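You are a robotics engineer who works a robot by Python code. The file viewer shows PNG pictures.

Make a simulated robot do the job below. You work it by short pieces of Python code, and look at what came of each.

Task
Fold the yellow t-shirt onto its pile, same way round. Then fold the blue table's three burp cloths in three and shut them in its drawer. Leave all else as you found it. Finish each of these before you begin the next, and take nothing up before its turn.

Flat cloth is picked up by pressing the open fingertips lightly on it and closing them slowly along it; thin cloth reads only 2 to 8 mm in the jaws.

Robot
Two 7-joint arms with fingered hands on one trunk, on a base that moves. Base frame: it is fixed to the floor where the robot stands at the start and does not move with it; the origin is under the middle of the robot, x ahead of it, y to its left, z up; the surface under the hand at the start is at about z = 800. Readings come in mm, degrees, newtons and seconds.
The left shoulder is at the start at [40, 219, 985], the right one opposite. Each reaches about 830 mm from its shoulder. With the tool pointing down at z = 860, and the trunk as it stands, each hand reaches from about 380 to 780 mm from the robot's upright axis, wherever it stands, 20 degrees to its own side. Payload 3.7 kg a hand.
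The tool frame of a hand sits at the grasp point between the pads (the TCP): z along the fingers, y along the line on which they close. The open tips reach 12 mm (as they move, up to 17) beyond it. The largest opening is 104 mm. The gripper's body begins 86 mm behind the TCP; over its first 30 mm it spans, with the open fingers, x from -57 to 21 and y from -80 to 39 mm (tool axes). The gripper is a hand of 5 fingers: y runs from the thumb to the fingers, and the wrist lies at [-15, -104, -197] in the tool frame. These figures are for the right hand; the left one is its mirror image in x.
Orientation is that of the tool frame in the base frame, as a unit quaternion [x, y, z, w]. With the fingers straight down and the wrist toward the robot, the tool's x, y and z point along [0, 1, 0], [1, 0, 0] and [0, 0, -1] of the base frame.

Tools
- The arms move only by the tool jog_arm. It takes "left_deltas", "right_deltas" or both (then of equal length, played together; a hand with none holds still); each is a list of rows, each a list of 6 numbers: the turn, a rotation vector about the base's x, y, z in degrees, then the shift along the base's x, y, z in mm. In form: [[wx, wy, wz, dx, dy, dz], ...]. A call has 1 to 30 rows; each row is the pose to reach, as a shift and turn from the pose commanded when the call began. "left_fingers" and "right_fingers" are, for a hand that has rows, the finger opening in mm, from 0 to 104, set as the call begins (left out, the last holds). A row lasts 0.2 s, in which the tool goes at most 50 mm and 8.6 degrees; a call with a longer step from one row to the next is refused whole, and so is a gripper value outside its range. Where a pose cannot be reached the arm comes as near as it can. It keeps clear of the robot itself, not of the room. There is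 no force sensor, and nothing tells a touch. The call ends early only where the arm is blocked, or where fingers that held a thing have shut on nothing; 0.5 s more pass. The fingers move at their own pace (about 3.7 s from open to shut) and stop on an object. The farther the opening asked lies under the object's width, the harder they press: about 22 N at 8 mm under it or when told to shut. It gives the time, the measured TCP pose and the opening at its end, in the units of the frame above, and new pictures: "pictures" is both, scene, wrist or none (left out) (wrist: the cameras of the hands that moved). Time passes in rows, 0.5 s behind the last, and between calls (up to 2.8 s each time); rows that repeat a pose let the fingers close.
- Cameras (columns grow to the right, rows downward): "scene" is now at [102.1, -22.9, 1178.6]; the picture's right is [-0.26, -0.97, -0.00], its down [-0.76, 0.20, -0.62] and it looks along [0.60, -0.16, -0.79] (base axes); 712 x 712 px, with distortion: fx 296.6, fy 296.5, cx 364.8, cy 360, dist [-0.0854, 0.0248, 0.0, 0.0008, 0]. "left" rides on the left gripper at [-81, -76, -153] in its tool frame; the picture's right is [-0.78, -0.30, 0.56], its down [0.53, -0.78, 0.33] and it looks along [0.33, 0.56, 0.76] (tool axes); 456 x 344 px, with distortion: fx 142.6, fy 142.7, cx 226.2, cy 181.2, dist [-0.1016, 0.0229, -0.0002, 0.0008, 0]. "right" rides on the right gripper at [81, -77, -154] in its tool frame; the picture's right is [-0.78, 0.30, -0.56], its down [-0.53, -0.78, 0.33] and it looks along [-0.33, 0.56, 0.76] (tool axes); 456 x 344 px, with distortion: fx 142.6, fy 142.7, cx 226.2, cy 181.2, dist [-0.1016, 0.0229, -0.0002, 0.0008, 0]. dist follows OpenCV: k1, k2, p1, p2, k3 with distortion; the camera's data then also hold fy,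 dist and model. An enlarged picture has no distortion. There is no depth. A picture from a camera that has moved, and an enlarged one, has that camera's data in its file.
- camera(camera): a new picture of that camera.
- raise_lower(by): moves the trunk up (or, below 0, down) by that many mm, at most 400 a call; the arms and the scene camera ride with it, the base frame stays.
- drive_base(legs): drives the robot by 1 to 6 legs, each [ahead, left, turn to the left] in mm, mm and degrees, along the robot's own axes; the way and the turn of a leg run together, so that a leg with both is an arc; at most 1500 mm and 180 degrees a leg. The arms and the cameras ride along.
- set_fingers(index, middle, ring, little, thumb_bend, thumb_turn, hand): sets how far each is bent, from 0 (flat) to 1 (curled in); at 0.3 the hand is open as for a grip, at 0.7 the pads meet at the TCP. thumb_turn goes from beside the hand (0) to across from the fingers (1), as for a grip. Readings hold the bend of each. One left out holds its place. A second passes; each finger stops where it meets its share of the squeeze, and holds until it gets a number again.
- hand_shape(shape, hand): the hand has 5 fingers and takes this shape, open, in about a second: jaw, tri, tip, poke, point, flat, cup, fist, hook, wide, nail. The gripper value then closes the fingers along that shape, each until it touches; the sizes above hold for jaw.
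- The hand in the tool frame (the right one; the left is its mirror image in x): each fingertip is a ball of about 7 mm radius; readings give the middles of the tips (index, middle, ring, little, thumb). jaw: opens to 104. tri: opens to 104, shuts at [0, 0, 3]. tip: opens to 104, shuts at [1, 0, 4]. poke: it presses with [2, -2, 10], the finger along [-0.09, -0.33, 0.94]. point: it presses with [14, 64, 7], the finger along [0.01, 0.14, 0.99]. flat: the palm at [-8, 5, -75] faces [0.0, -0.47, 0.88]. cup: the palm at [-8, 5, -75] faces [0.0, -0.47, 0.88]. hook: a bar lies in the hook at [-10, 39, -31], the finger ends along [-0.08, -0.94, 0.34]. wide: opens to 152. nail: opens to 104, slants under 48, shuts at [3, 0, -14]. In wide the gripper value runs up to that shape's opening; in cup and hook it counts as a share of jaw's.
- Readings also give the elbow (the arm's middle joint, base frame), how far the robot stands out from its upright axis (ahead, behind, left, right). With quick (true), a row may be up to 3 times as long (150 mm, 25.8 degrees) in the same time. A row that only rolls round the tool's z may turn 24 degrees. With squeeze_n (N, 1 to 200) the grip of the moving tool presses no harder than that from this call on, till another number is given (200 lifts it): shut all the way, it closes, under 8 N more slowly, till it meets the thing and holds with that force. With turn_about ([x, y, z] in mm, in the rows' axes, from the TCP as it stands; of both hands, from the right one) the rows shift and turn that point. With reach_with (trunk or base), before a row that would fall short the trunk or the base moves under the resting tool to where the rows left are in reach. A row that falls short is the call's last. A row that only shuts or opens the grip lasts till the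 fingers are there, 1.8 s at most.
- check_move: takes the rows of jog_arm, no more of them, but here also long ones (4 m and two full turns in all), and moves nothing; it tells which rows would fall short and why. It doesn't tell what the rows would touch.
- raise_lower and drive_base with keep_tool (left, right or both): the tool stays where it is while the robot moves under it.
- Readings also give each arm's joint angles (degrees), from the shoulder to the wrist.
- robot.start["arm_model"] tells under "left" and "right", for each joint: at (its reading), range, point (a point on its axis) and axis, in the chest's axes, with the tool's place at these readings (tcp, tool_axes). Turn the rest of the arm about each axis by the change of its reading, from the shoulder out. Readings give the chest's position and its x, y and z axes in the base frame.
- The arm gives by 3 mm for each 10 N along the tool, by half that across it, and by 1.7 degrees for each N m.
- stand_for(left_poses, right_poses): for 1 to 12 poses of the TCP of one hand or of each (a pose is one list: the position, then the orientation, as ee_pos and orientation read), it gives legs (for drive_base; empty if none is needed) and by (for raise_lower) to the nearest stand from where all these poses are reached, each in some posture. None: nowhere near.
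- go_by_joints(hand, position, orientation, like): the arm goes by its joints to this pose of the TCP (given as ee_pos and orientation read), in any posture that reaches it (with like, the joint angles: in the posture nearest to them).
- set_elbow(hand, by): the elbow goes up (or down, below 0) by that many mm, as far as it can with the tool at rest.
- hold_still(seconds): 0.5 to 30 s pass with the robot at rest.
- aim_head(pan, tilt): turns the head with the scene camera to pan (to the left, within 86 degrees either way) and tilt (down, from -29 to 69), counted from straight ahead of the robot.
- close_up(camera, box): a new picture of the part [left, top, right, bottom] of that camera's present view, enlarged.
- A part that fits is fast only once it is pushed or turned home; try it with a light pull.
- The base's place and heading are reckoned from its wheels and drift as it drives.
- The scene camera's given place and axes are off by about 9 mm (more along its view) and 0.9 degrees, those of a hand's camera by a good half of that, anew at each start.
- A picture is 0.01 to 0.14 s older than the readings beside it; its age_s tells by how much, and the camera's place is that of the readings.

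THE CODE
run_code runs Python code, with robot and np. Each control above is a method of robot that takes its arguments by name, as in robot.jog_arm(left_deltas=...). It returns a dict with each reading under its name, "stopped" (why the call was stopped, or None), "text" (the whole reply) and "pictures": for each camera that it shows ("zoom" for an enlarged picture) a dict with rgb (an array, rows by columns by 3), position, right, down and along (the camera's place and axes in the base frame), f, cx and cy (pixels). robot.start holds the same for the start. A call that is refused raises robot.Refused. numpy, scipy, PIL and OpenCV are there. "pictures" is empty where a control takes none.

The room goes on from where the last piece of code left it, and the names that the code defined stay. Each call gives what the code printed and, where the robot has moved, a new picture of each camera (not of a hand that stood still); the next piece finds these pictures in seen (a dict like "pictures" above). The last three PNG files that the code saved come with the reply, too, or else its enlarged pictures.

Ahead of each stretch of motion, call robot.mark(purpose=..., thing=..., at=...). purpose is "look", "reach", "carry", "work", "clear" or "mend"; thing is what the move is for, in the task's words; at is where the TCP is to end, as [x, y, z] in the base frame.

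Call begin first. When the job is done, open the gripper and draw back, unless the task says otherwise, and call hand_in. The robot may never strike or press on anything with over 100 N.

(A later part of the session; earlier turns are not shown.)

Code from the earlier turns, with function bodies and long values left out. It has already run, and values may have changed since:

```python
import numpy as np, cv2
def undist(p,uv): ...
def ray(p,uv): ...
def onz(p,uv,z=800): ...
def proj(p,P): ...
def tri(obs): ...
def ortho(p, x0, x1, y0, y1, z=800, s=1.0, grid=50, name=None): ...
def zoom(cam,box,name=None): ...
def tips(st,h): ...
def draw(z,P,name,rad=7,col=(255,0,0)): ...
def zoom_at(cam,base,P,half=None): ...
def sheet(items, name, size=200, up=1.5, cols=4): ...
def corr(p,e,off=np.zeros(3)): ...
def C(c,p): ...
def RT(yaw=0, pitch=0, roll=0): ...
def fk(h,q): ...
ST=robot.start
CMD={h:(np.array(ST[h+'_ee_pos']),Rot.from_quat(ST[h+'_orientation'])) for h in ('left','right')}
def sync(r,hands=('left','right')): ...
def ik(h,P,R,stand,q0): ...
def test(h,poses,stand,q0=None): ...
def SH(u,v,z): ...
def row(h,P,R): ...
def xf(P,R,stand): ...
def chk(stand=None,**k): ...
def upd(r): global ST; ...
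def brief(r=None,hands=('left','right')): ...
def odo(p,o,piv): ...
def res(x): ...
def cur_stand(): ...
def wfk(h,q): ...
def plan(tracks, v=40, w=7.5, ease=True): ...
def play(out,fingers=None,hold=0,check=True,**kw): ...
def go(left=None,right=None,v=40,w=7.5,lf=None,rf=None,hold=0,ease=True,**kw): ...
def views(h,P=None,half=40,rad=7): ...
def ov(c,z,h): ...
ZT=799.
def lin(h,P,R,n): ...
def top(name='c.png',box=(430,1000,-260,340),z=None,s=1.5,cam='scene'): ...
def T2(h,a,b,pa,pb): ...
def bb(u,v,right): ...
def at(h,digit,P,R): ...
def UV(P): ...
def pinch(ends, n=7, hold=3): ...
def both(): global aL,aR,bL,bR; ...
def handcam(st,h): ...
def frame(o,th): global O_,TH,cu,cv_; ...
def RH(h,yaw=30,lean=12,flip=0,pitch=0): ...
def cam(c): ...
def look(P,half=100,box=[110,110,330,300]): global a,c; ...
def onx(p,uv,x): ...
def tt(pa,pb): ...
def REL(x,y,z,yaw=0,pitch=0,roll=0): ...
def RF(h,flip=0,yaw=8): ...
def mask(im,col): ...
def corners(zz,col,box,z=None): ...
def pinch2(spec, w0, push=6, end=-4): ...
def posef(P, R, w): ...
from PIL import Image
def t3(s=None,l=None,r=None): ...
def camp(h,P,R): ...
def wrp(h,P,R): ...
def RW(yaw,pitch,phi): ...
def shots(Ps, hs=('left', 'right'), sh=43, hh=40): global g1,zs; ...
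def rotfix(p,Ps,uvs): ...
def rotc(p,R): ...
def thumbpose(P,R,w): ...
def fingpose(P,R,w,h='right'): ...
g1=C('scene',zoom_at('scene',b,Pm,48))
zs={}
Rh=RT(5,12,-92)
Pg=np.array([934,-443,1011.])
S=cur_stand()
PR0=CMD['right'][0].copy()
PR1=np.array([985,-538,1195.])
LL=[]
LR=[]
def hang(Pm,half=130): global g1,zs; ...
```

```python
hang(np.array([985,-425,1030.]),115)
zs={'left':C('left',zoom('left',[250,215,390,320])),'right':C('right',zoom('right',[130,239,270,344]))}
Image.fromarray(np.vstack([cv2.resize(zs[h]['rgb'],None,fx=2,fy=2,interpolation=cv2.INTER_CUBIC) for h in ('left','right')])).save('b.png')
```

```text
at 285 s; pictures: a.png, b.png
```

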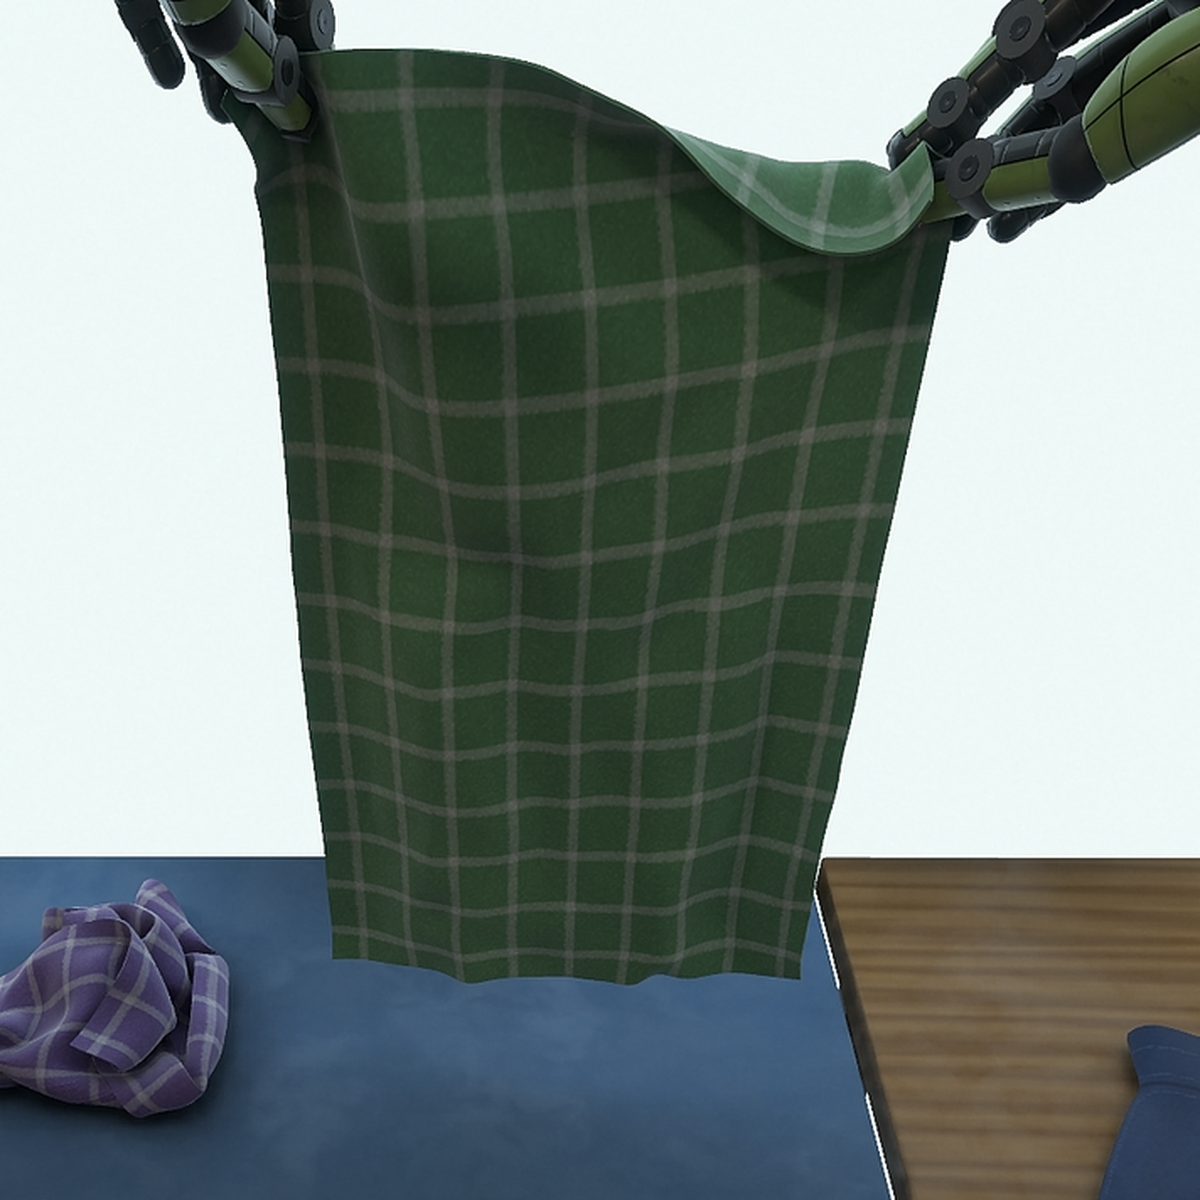

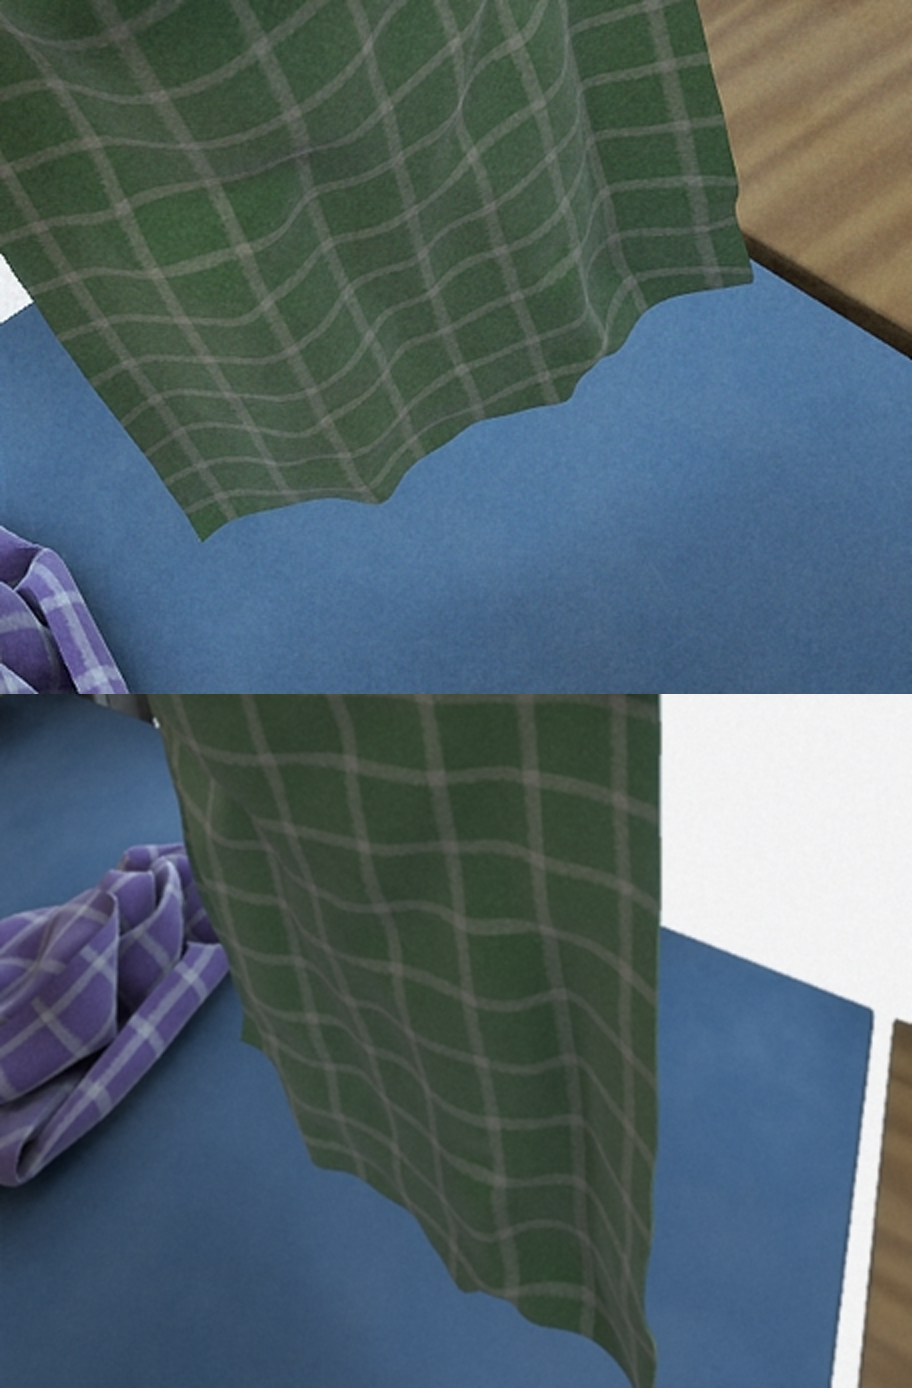

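```python
for n,a in dict(bl=dict(s=(333,959),l=(203,541),r=(241,1041)),br=dict(s=(800,979),l=(753,282)),b3=dict(s=(468,983),l=(383,503),r=(322,1167)),b6=dict(s=(630,984),l=(568,402),r=(468,1291))).items(): print(n,*t3(**a))
```

```text
bl [1009.6 -302.8  844.7] [2.5, 4.3, 2.0]
br [ 981.1 -553.1  863.4] [4.0, 4.0]
b3 [ 988.8 -378.5  846.3] [2.5, 3.6, 2.1]
b6 [ 981.  -464.3  855.8] [2.7, 3.9, 2.1]
at 285 s; pictures: none, as the robot has not moved
```

```python
from scipy.optimize import minimize
def simfold(path,Lc=377,Lg=16,mu=0.4,N=50,step=6):
    ds=Lc/N; B=Lg**3; th=np.full(N,-np.pi/2+0.01); kc=3.0
    def pos(th,p): return p[0]+np.cumsum(np.cos(th))*ds,p[1]+np.cumsum(np.sin(th))*ds
    s=Lc-np.arange(1,N+1)*ds; fl=np.interp(s,[0,125,135,255,265,400],[0,0,3,3,6,6])
    path=np.array(path,float); out=[]; xp,zp=pos(th,path[0]); Nn=np.zeros(N)
    for a,b in zip(path,path[1:]):
        n=max(1,int(np.ceil(np.linalg.norm(b-a)/step)))
        for k in range(1,n+1):
            p=a+(b-a)*k/n
            def f(th):
                x,z=pos(th,p); pen=np.minimum(z-fl,0); d=x-xp; sd=np.sqrt(d*d+.05); dt=np.diff(th)
                E=ds*z.sum()+.5*B/ds*(dt**2).sum()+.5*kc*ds*(pen**2).sum()+(mu*Nn*sd).sum()+0.002*ds*((d*d).sum())
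                gx=mu*Nn*d/sd+0.004*ds*d; gz=ds+kc*ds*pen
                Gx=np.cumsum(gx[::-1])[::-1];Gz=np.cumsum(gz[::-1])[::-1]
                g=ds*(-np.sin(th)*Gx+np.cos(th)*Gz); g[1:]+=B/ds*dt; g[:-1]-=B/ds*dt
                return E,g
            for it in range(2):
                th=minimize(f,th,jac=True,method='L-BFGS-B',options=dict(maxiter=400,maxcor=40)).x
                x,z=pos(th,p); Nn=.5*Nn+.5*(-kc*ds*np.minimum(z-fl,0))
            xp,zp=x,z
        out.append((np.r_[p[0],xp],np.r_[p[1],zp]))
    return out
def drawsim(outs,name='c.png'):
    im=np.full((430*len(outs),900,3),255,np.uint8)
    for j,out in enumerate(outs):
        for x in range(750,1100,50):
            cv2.line(im,(int((x-700)*2),430*j),(int((x-700)*2),430*j+420),(220,220,220),1); cv2.putText(im,str(x),(int((x-700)*2),430*j+428),0,.4,(0,0,0),1)
        for i,(x,z) in enumerate(out):
            c=[(200,0,0),(0,150,0),(0,0,220),(200,130,0),(150,0,150),(0,150,150),(90,90,90),(0,0,0)][i%8]
            pts=np.c_[(x-700)*2,430*j+410-np.minimum(z,200)*2].astype(np.int32); cv2.polylines(im,[pts],False,c,1,cv2.LINE_AA)
    Image.fromarray(im).save(name)
import time;t0=time.time()
path=[(1010,390),(985,365),(915,342),(800,245),(830,222),(965,112),(945,88),(833,14)]
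outs=[simfold(path,Lg=Lg,mu=mu) for Lg,mu in ((12,.3),(20,.5))]
drawsim(outs);print(time.time()-t0)
for o in outs:
    x,z=o[-1]; print('end',x[-1].round(),'fold1',x[20:45].min().round(),'fold2',x[:28].max().round(),'top',z[3:].max().round())
```

```text
3.1117749214172363
end 981.0 fold1 830.0 fold2 934.0 top 15.0
end 993.0 fold1 838.0 fold2 933.0 top 20.0
at 285 s; pictures: c.png
```

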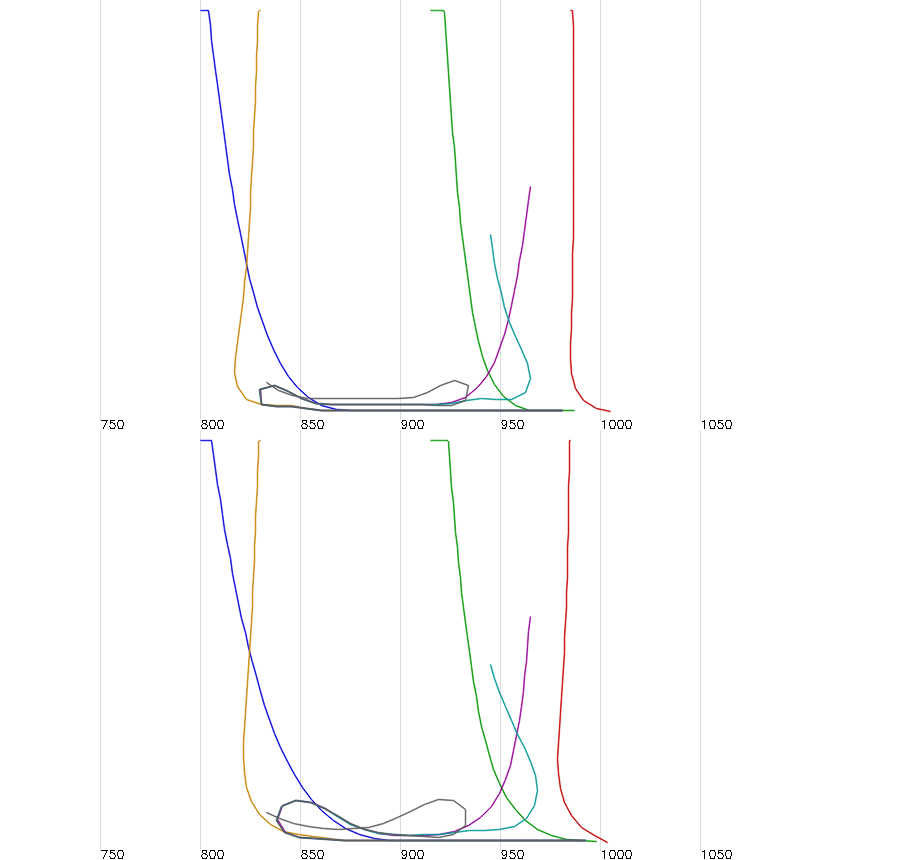

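```python
hd=np.radians(2.7); eu=np.array([np.cos(hd),np.sin(hd),0]); ev=np.array([-np.sin(hd),np.cos(hd),0])
YL=-311
def zf(x,h,dz=40,du=0,sep=226):
    pl=np.array([x,YL+np.tan(hd)*(x-900),ZT+h]); return pl, pl-ev*sep+eu*du-[0,0,dz]
RLz=RT(-10,35,-14);RRz=RT(4,35,50)
W_=[zf(980,388),zf(955,363),zf(875,340),zf(785,258)]
robot.mark(purpose='work',thing='green burp cloth',at=W_[-1][0].tolist())
go(left=[(a,RLz) for a,b in W_],right=[(b,RRz) for a,b in W_],v=22)
brief()
zz=top('c.png',box=(740,1100,-620,-240),z=801,s=2.5)
hang(np.array([880,-425,900.]),100)
```

```text
t 288.6 base [253.8, -398.5, 3.4] chest [259.6, -402.5, 1133.6]
left [ 784.2 -316.5 1057.1] d [-0.8 -0.1  0.1] w 0.0 q [ 106.   47. -105.  124.   22.  -50.  100.] elb [ 496.   49. 1195.]
right [ 795.1 -542.1 1018. ] d [-0.5  0.1  1. ] w 0.0 q [ 47.  69. -54. 114.  57.  -6.  57.] elb [ 429. -902. 1053.]
at 289 s; pictures: scene, right, left, c.png, a.png
```

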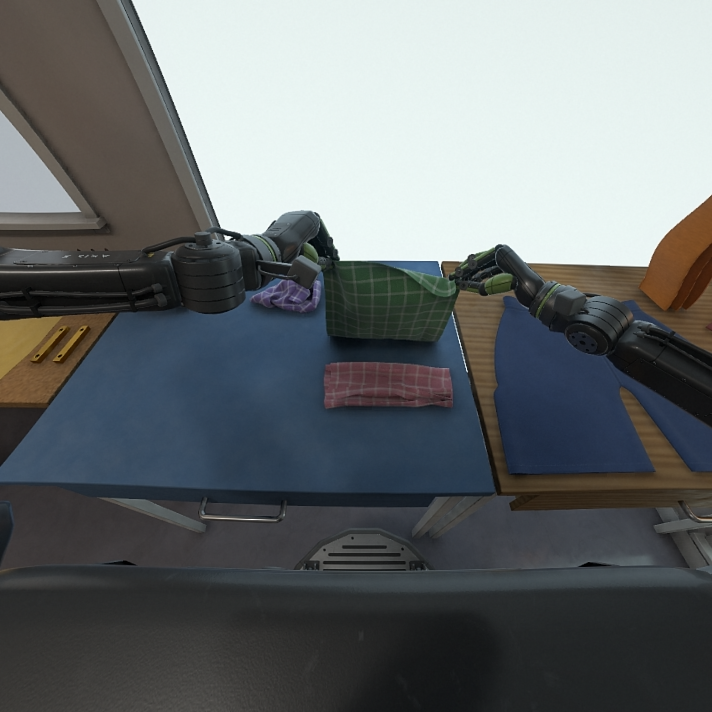

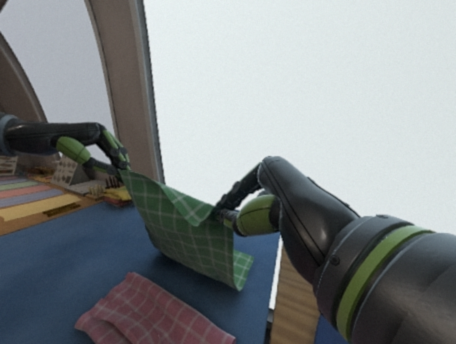

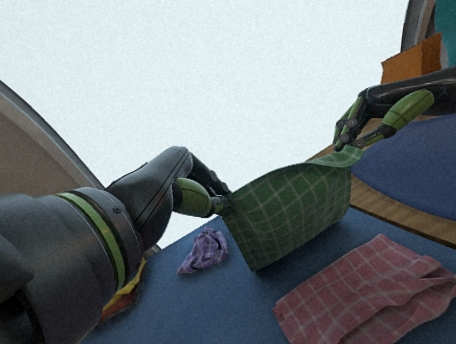

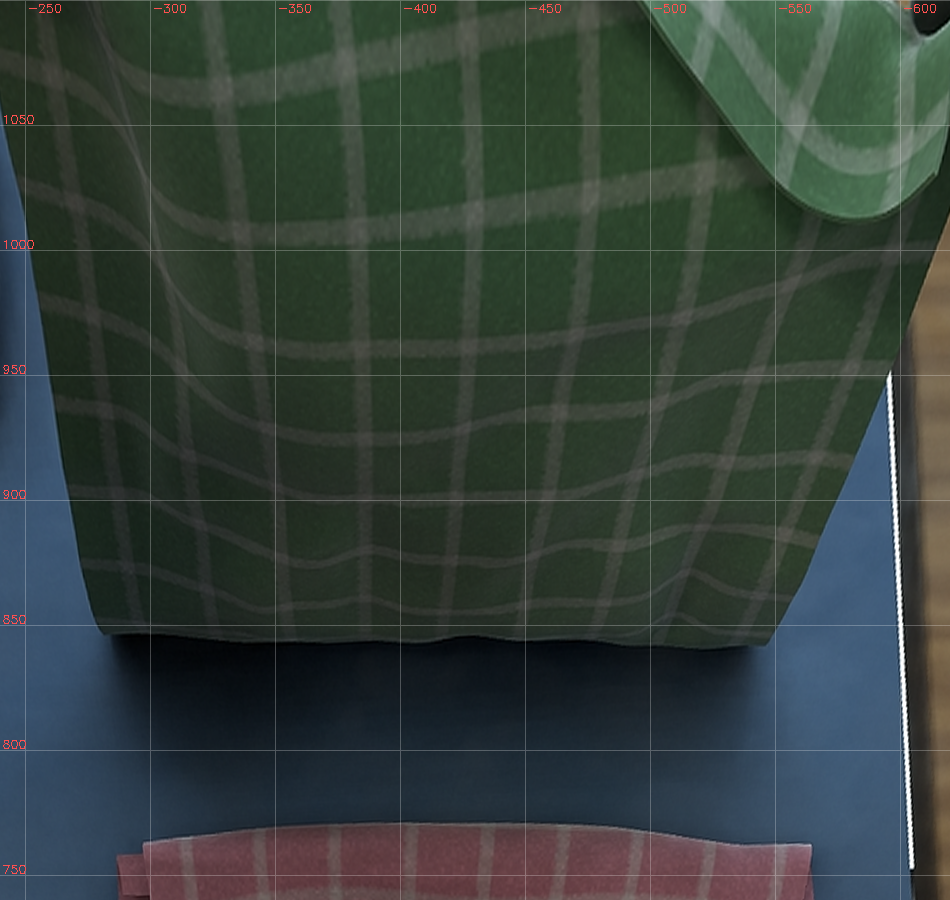

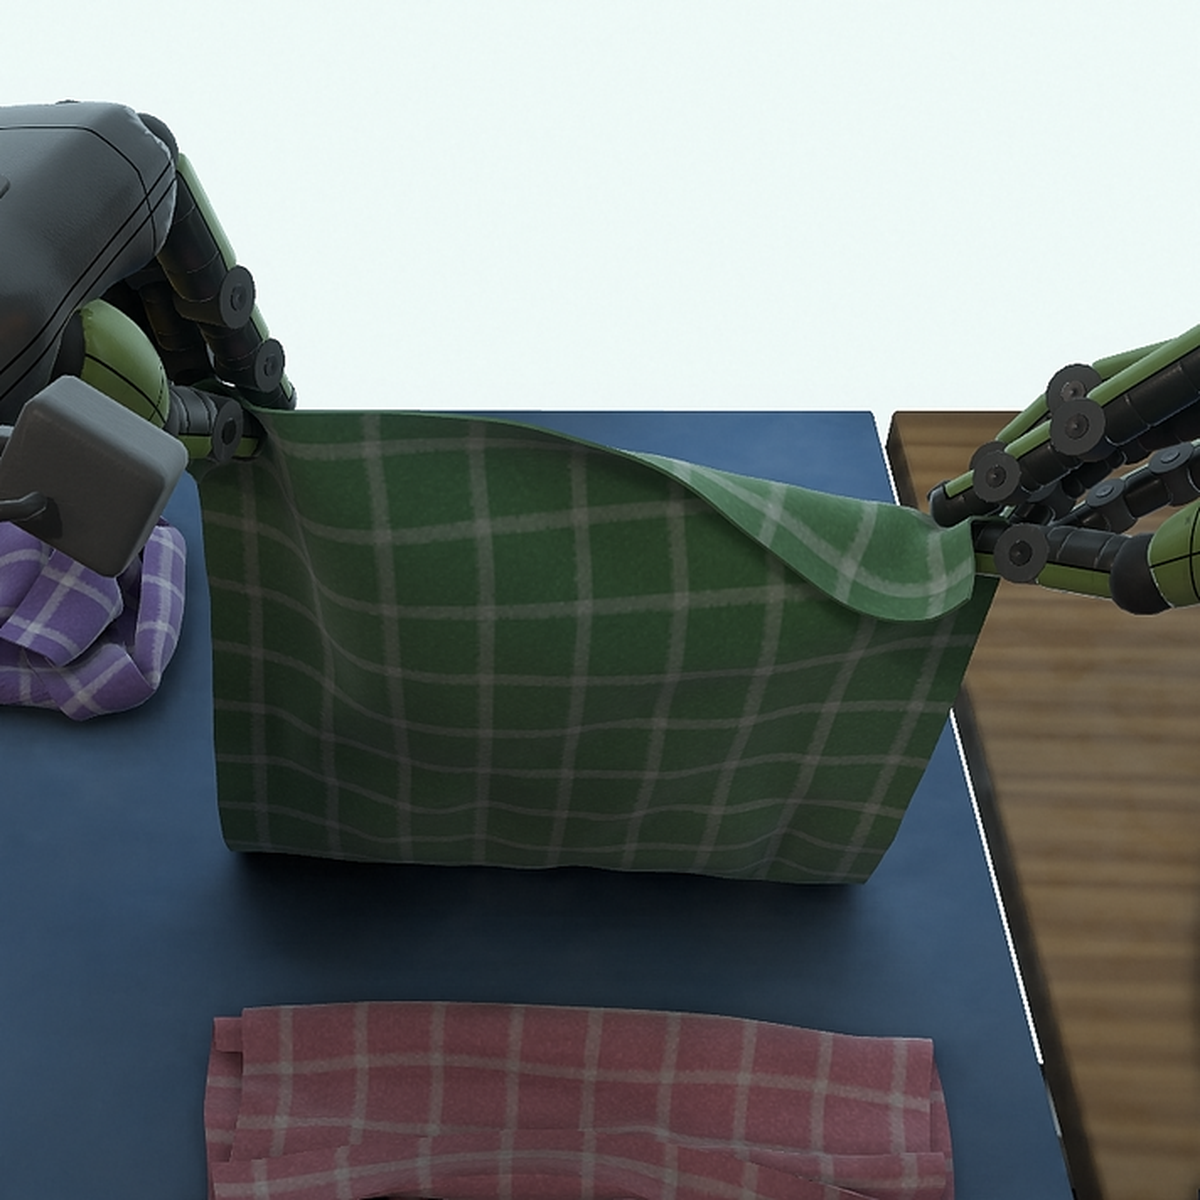

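```python
zs={'right':C('right',zoom('right',[195,232,275,292])),'left':C('left',zoom('left',[215,225,295,285]))}
Image.fromarray(np.vstack([cv2.resize(zs[h]['rgb'],None,fx=2,fy=2,interpolation=cv2.INTER_CUBIC) for h in ('left','right')])).save('b.png')
ortho(zs['right'],780,1060,-620,-400,801,3,name='c.png')
o=simfold([(980,388),(955,363),(875,340),(785,258)],Lg=16,mu=.4);print(o[-1][0][-1])
```

```text
952.215240646562
at 289 s; pictures: b.png, c.png
```

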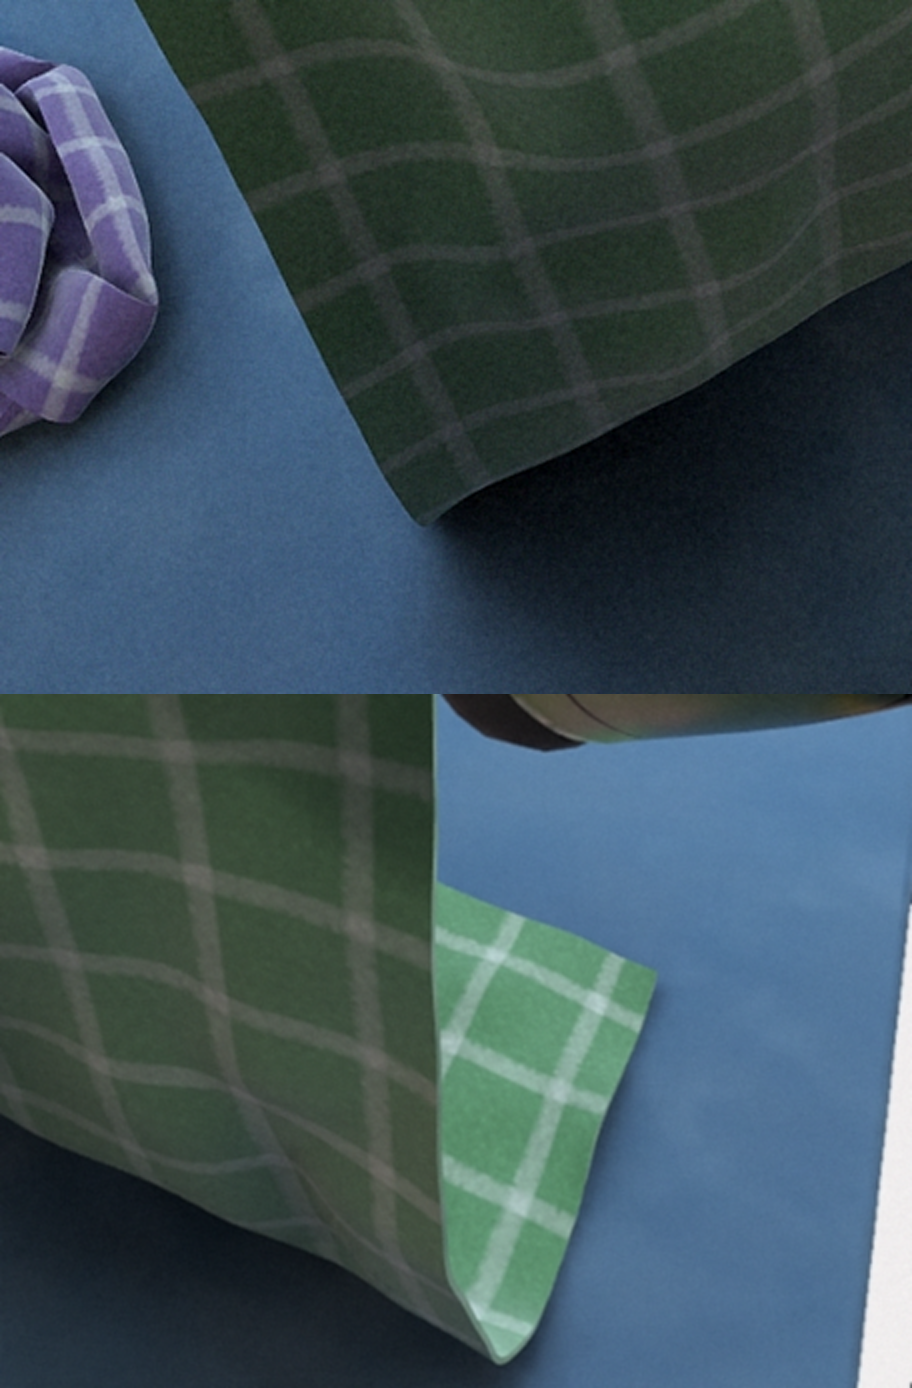

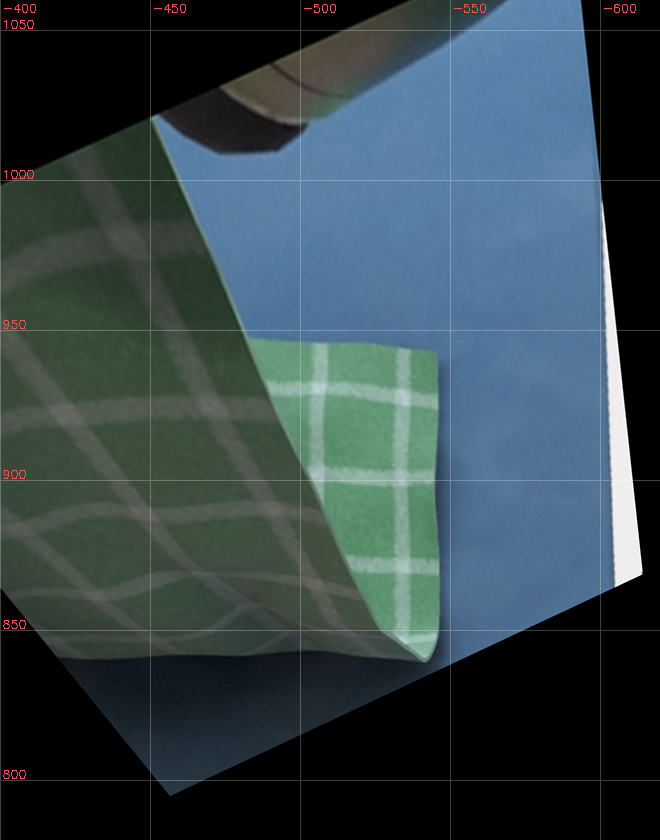

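```python
base=[(980,388),(955,363),(875,340),(785,258)]
outs=[]
for Lg in (11,15,19):
  for p2 in ([(775,238),(800,222),(975,105),(985,88),(960,72),(842,16)],[(775,238),(800,222),(975,112),(985,92),(960,72),(842,16)]):
    o=simfold(base+p2,Lg=Lg,mu=.4); x,z=o[-1]; x5=o[5][0]
    print(Lg,p2[2],'end',x[-1].round(),'fold1',x[22:45].min().round(),'fold2',x[:28].max().round(),'top',z[3:].max().round())
  outs.append(o[3:])
drawsim(outs[1:])
```

```text
11 (975, 105) end 950.0 fold1 810.0 fold2 935.0 top 14.0
11 (975, 112) end 950.0 fold1 815.0 fold2 940.0 top 14.0
15 (975, 105) end 951.0 fold1 813.0 fold2 935.0 top 18.0
15 (975, 112) end 951.0 fold1 816.0 fold2 939.0 top 18.0
19 (975, 105) end 953.0 fold1 815.0 fold2 934.0 top 21.0
19 (975, 112) end 953.0 fold1 818.0 fold2 938.0 top 21.0
at 289 s; pictures: c.png
```

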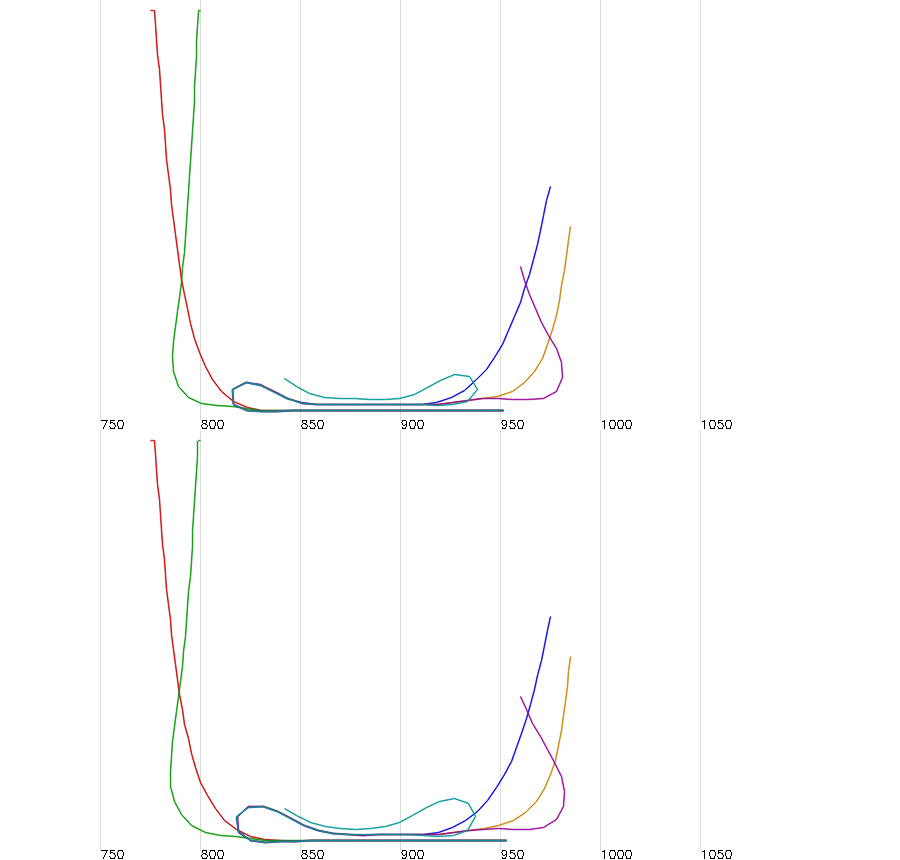

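```python
hd=np.radians(-1.0); eu=np.array([np.cos(hd),np.sin(hd),0]); ev=np.array([-np.sin(hd),np.cos(hd),0]); YL=-311
W_=[zf(783,243,du=7),zf(812,226,du=3),zf(900,168),zf(980,120)]
go(left=[(a,R) for (a,b),R in zip(W_,[RLz,RT(-10,32,-14),RT(-10,24,-14),RT(-10,16,-14)])],right=[(b,R) for (a,b),R in zip(W_,[RRz,RT(4,32,50),RT(4,25,50),RT(4,18,48)])],v=20)
brief()
zz=top('c.png',box=(740,1100,-620,-240),z=806,s=2.5)
hang(np.array([900,-425,850.]),80)
```

```text
t 292.5 base [253.8, -398.5, 3.4] chest [261.3, -402.6, 1134.1]
left [ 980.1 -313.2  918.6] d [ 0.1 -0.8 -0.4] w 0.0 q [  98.   15. -124.   56.   95.  -15.   41.] elb [ 590.  -99. 1169.]
right [ 976.3 -538.1  878.5] d [ 0.2  0.3 -0.5] w 0.0 q [  87.   31. -127.   50.   45.   27.  106.] elb [ 596. -754. 1107.]
at 293 s; pictures: scene, right, left, c.png, a.png
```

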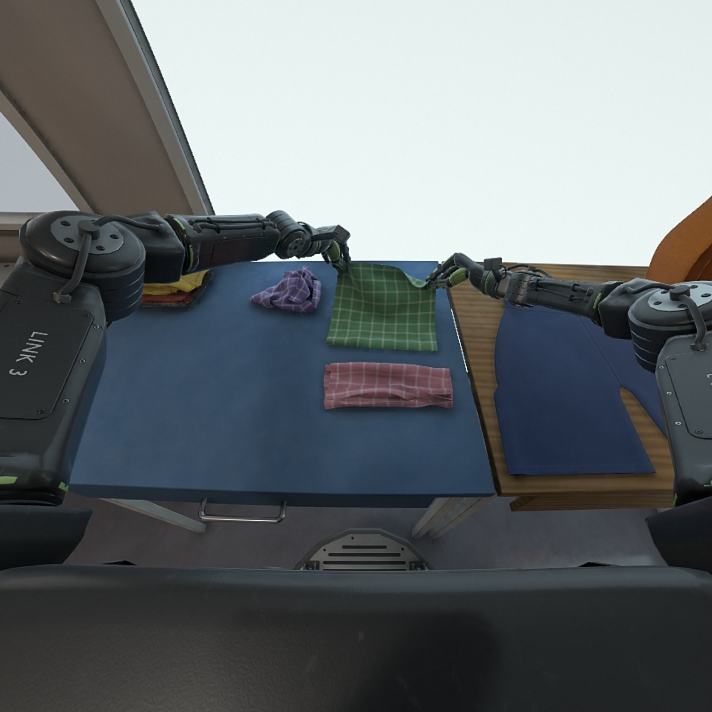

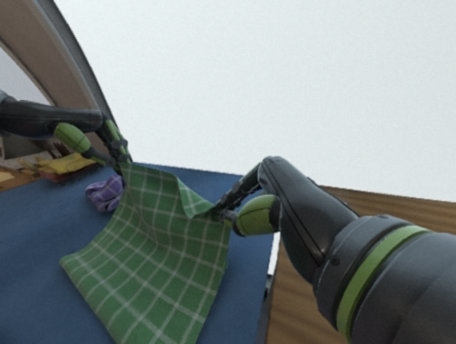

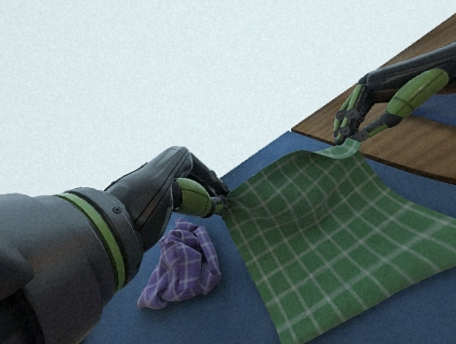

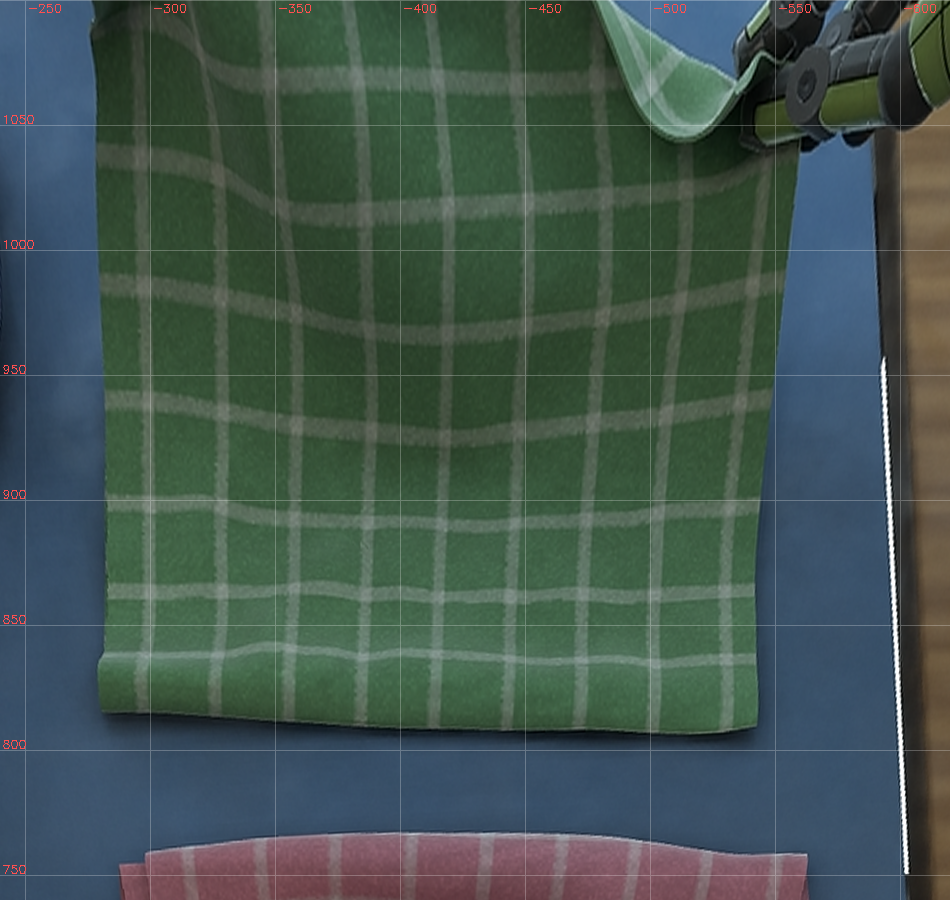

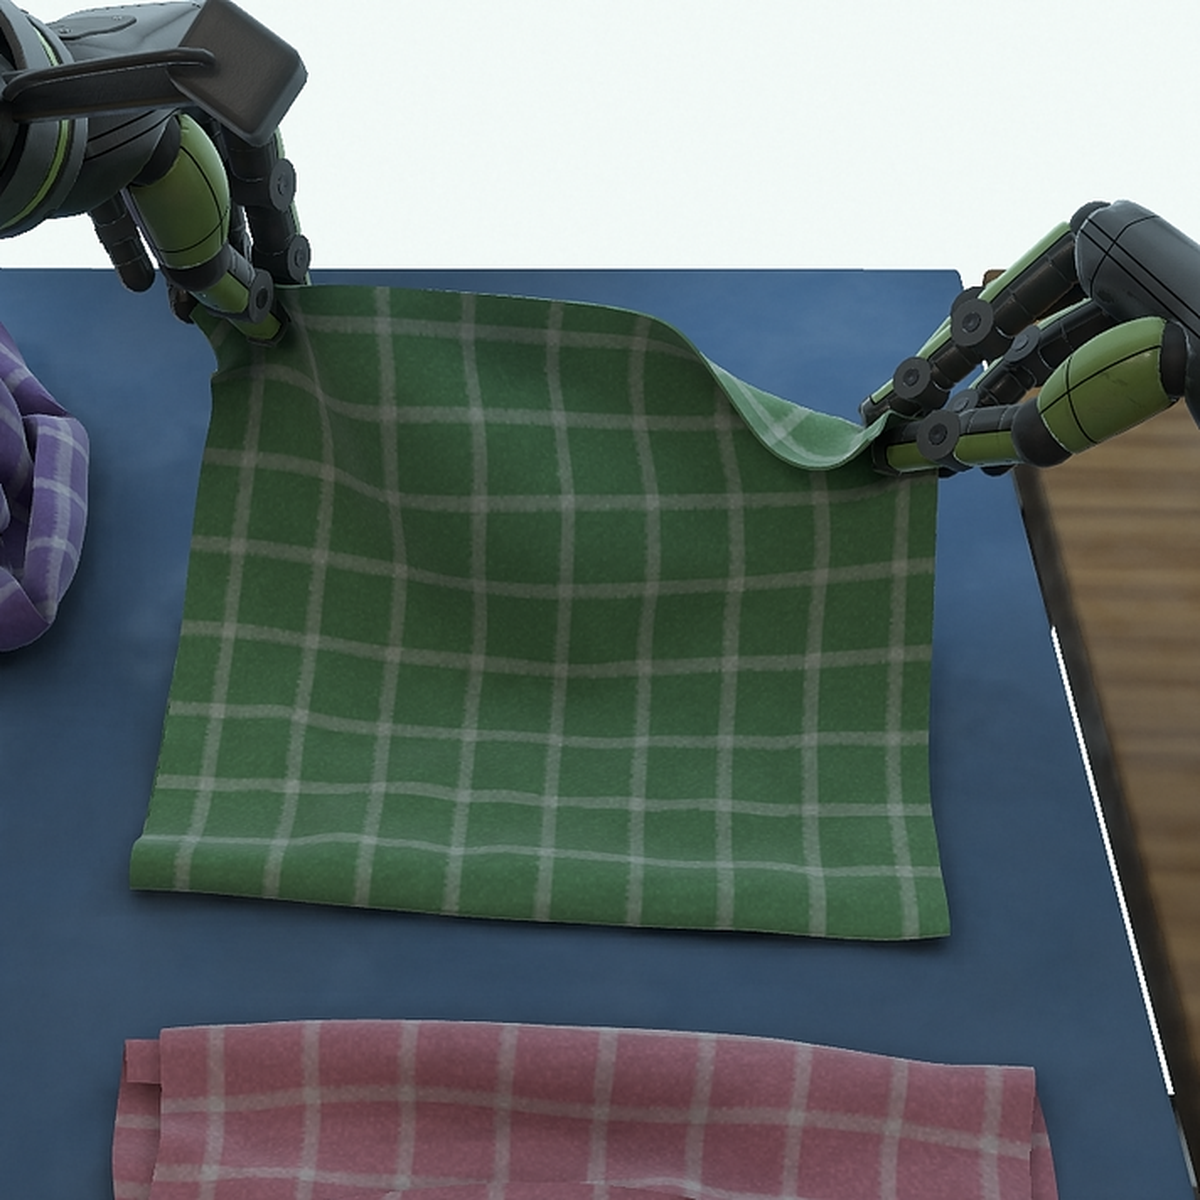

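```python
def low(h,P,R):
    t=np.array(ST[h+'_fingertips']); return (np.array(P)+R.apply(t))[:,2].round(0)-7-ZT
W_=[zf(1000,122),zf(1002,94),zf(972,70,dz=32,du=10),zf(905,46,dz=10,du=28),zf(862,30,dz=-4,du=35)]
RL_=[RT(-10,16,-14),RT(-10,14,-14),RT(-10,18,-14),RT(-12,32,-12),RT(-12,40,-10)]
RR_=[RT(4,18,48),RT(6,16,45),RT(10,18,42),RT(18,30,40),RT(24,38,38)]
for (a,b),Rl_,Rr_ in zip(W_,RL_,RR_): print(low('left',a,Rl_),low('right',b,Rr_),camp('right',b,Rr_).round(),wrp('right',b,Rr_).round(),wrp('left',a,Rl_).round())
go(left=[(a,R) for (a,b),R in zip(W_,RL_)],right=[(b,R) for (a,b),R in zip(W_,RR_)],v=18)
brief()
zz=top('c.png',box=(740,1100,-620,-240),z=808,s=2.5)
hang(np.array([900,-425,830.]),80)
```

```text
[113. 109. 108. 117. 110.] [79. 67. 55. 53. 70.] [ 877. -607. 1012.] [ 871. -704.  964.] [ 861. -225. 1073.]
[85. 81. 80. 89. 82.] [50. 39. 28. 26. 42.] [ 884. -603.  992.] [ 879. -702.  948.] [ 869. -226. 1050.]
[61. 57. 56. 66. 58.] [34. 23. 13. 13. 26.] [ 862. -602.  974.] [ 864. -704.  935.] [ 828. -224. 1015.]
[38. 34. 34. 43. 34.] [32. 22. 13. 14. 22.] [ 796. -620.  944.] [ 819. -719.  905.] [ 732. -217.  951.]
[23. 18. 19. 28. 17.] [30. 21. 13. 14. 19.] [ 754. -633.  921.] [ 790. -728.  884.] [ 674. -220.  909.]
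t 296.7 base [253.8, -398.5, 3.4] chest [260.1, -402.3, 1133.1]
left [ 861.3 -310.8  828.6] d [-0.7 -0.5 -0.4] w 0.0 q [ 51.  36. -78.  93. -23. -33.  96.] elb [487.   2. 970.]
right [ 893.  -535.9  833.6] d [-0.1  1.   0.6] w 0.0 q [  68.   42. -102.   60.   32.   38.   76.] elb [ 548. -805. 1037.]
at 297 s; pictures: scene, right, left, c.png, a.png
```

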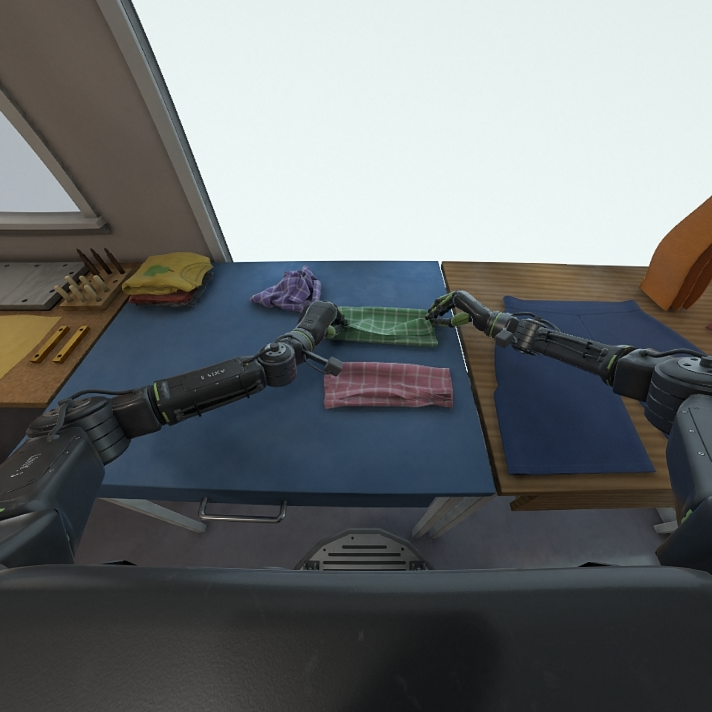

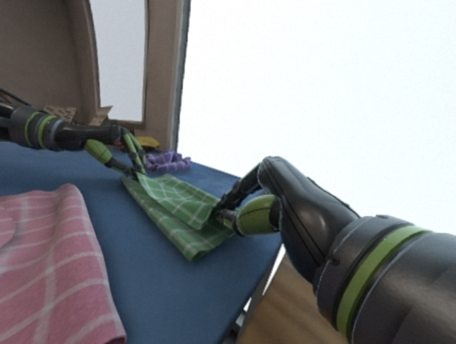

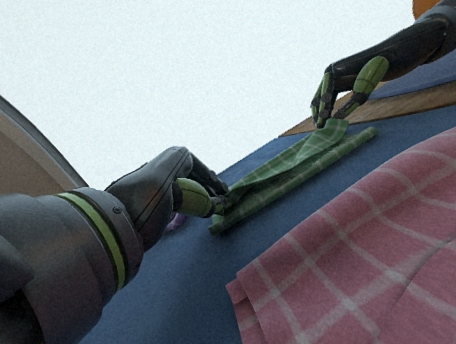

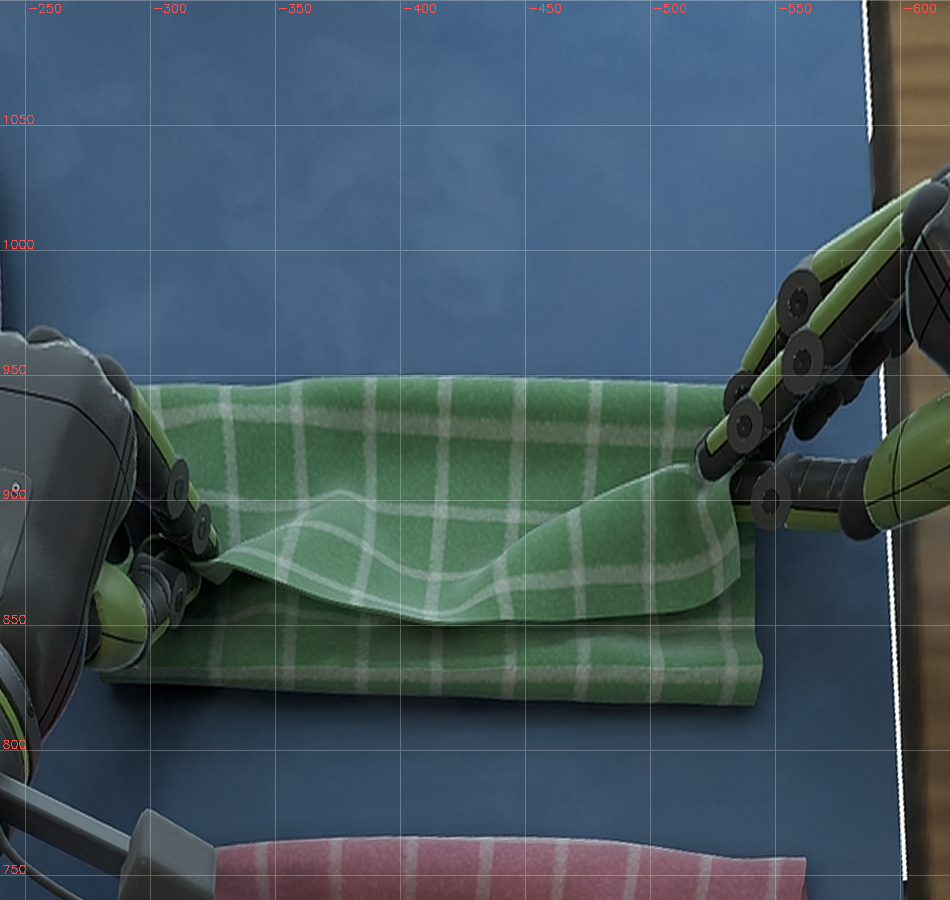

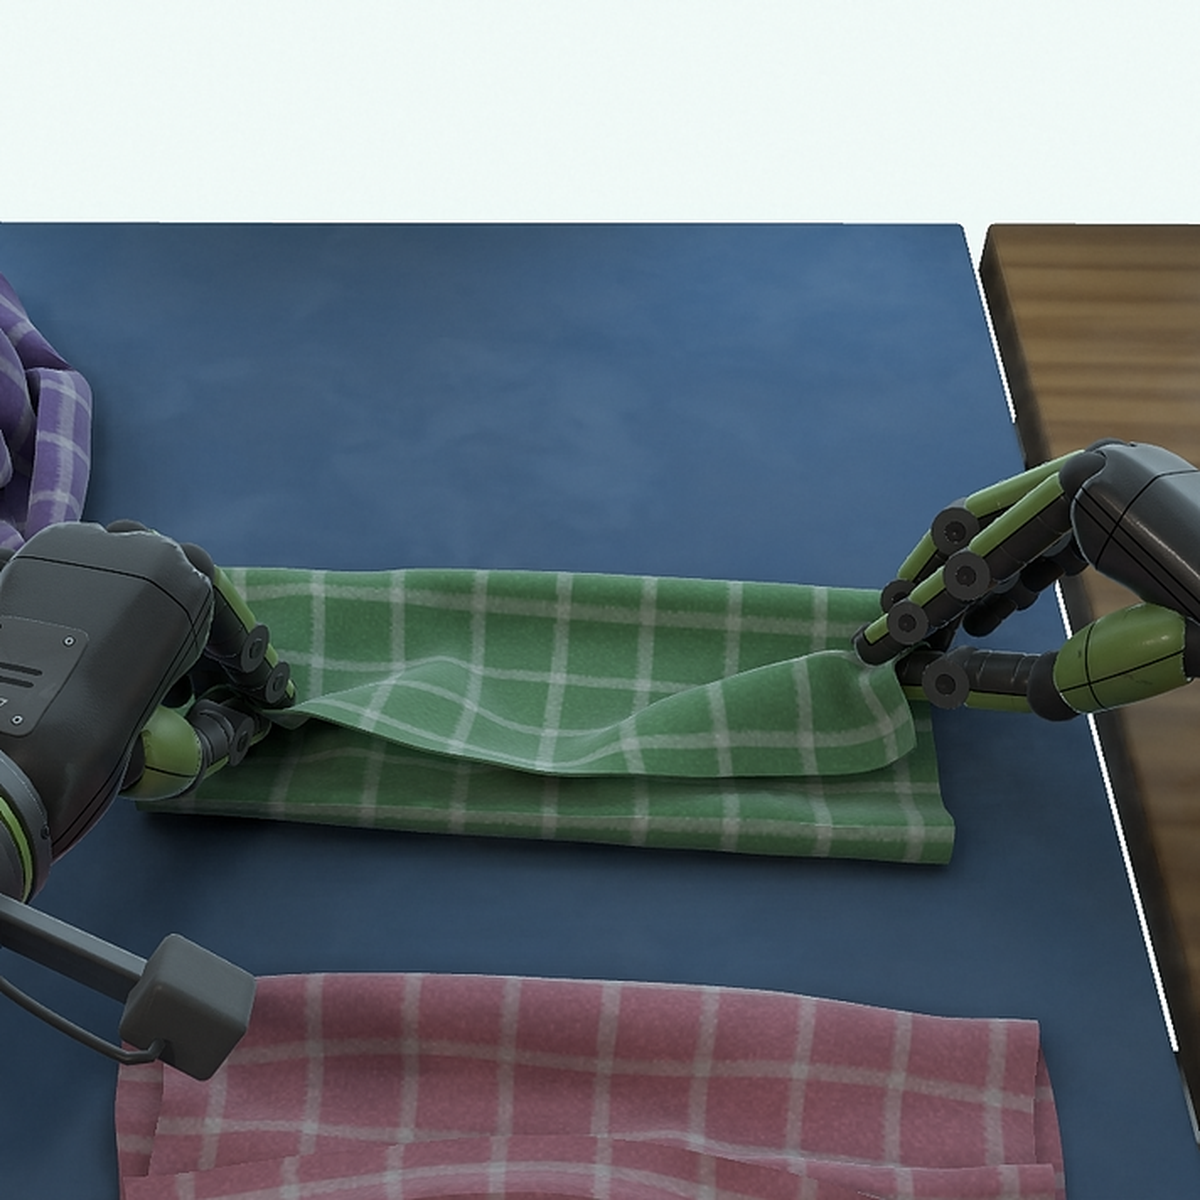

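```python
PL,RL=CMD['left'];PR,RR=CMD['right']
a=PL+[-12,4,0];b_=PR+[-13,-2,-1]
play({'left':lin('left',a,RL,2),'right':lin('right',b_,RR,2)})
robot.mark(purpose='clear',thing='green burp cloth',at=(a+[-40,45,45]).tolist())
play({'left':[(a+d,RL) for d in ([0,0,1],[0,0,2],[0,1,4],[-3,4,5],[-10,11,6],[-19,21,9],[-28,32,20],[-36,42,42])],
      'right':[(b_+d,RR) for d in ([0,0,1],[0,0,2],[0,-1,3],[-1,-5,4],[-4,-14,5],[-8,-26,8],[-13,-38,20],[-18,-48,42])]},{'left':24,'right':24})
brief()
zz=top('c.png',box=(740,1100,-620,-240),z=808,s=2.5)
hang(np.array([900,-425,830.]),80)
```

```text
t 299.7 base [253.8, -398.5, 3.4] chest [259.5, -402.6, 1133.1]
left [ 813.2 -264.7  870.6] d [-0.8 -0.4 -0.4] w 23.1 q [ 53.  50. -78. 110. -18. -36.  94.] elb [ 450.   58. 1003.]
right [ 861.2 -586.6  874.5] d [-0.9  0.3  0.5] w 24.4 q [  72.   55. -103.   72.   28.   37.   79.] elb [ 512. -855. 1069.]
at 300 s; pictures: scene, right, left, c.png, a.png
```

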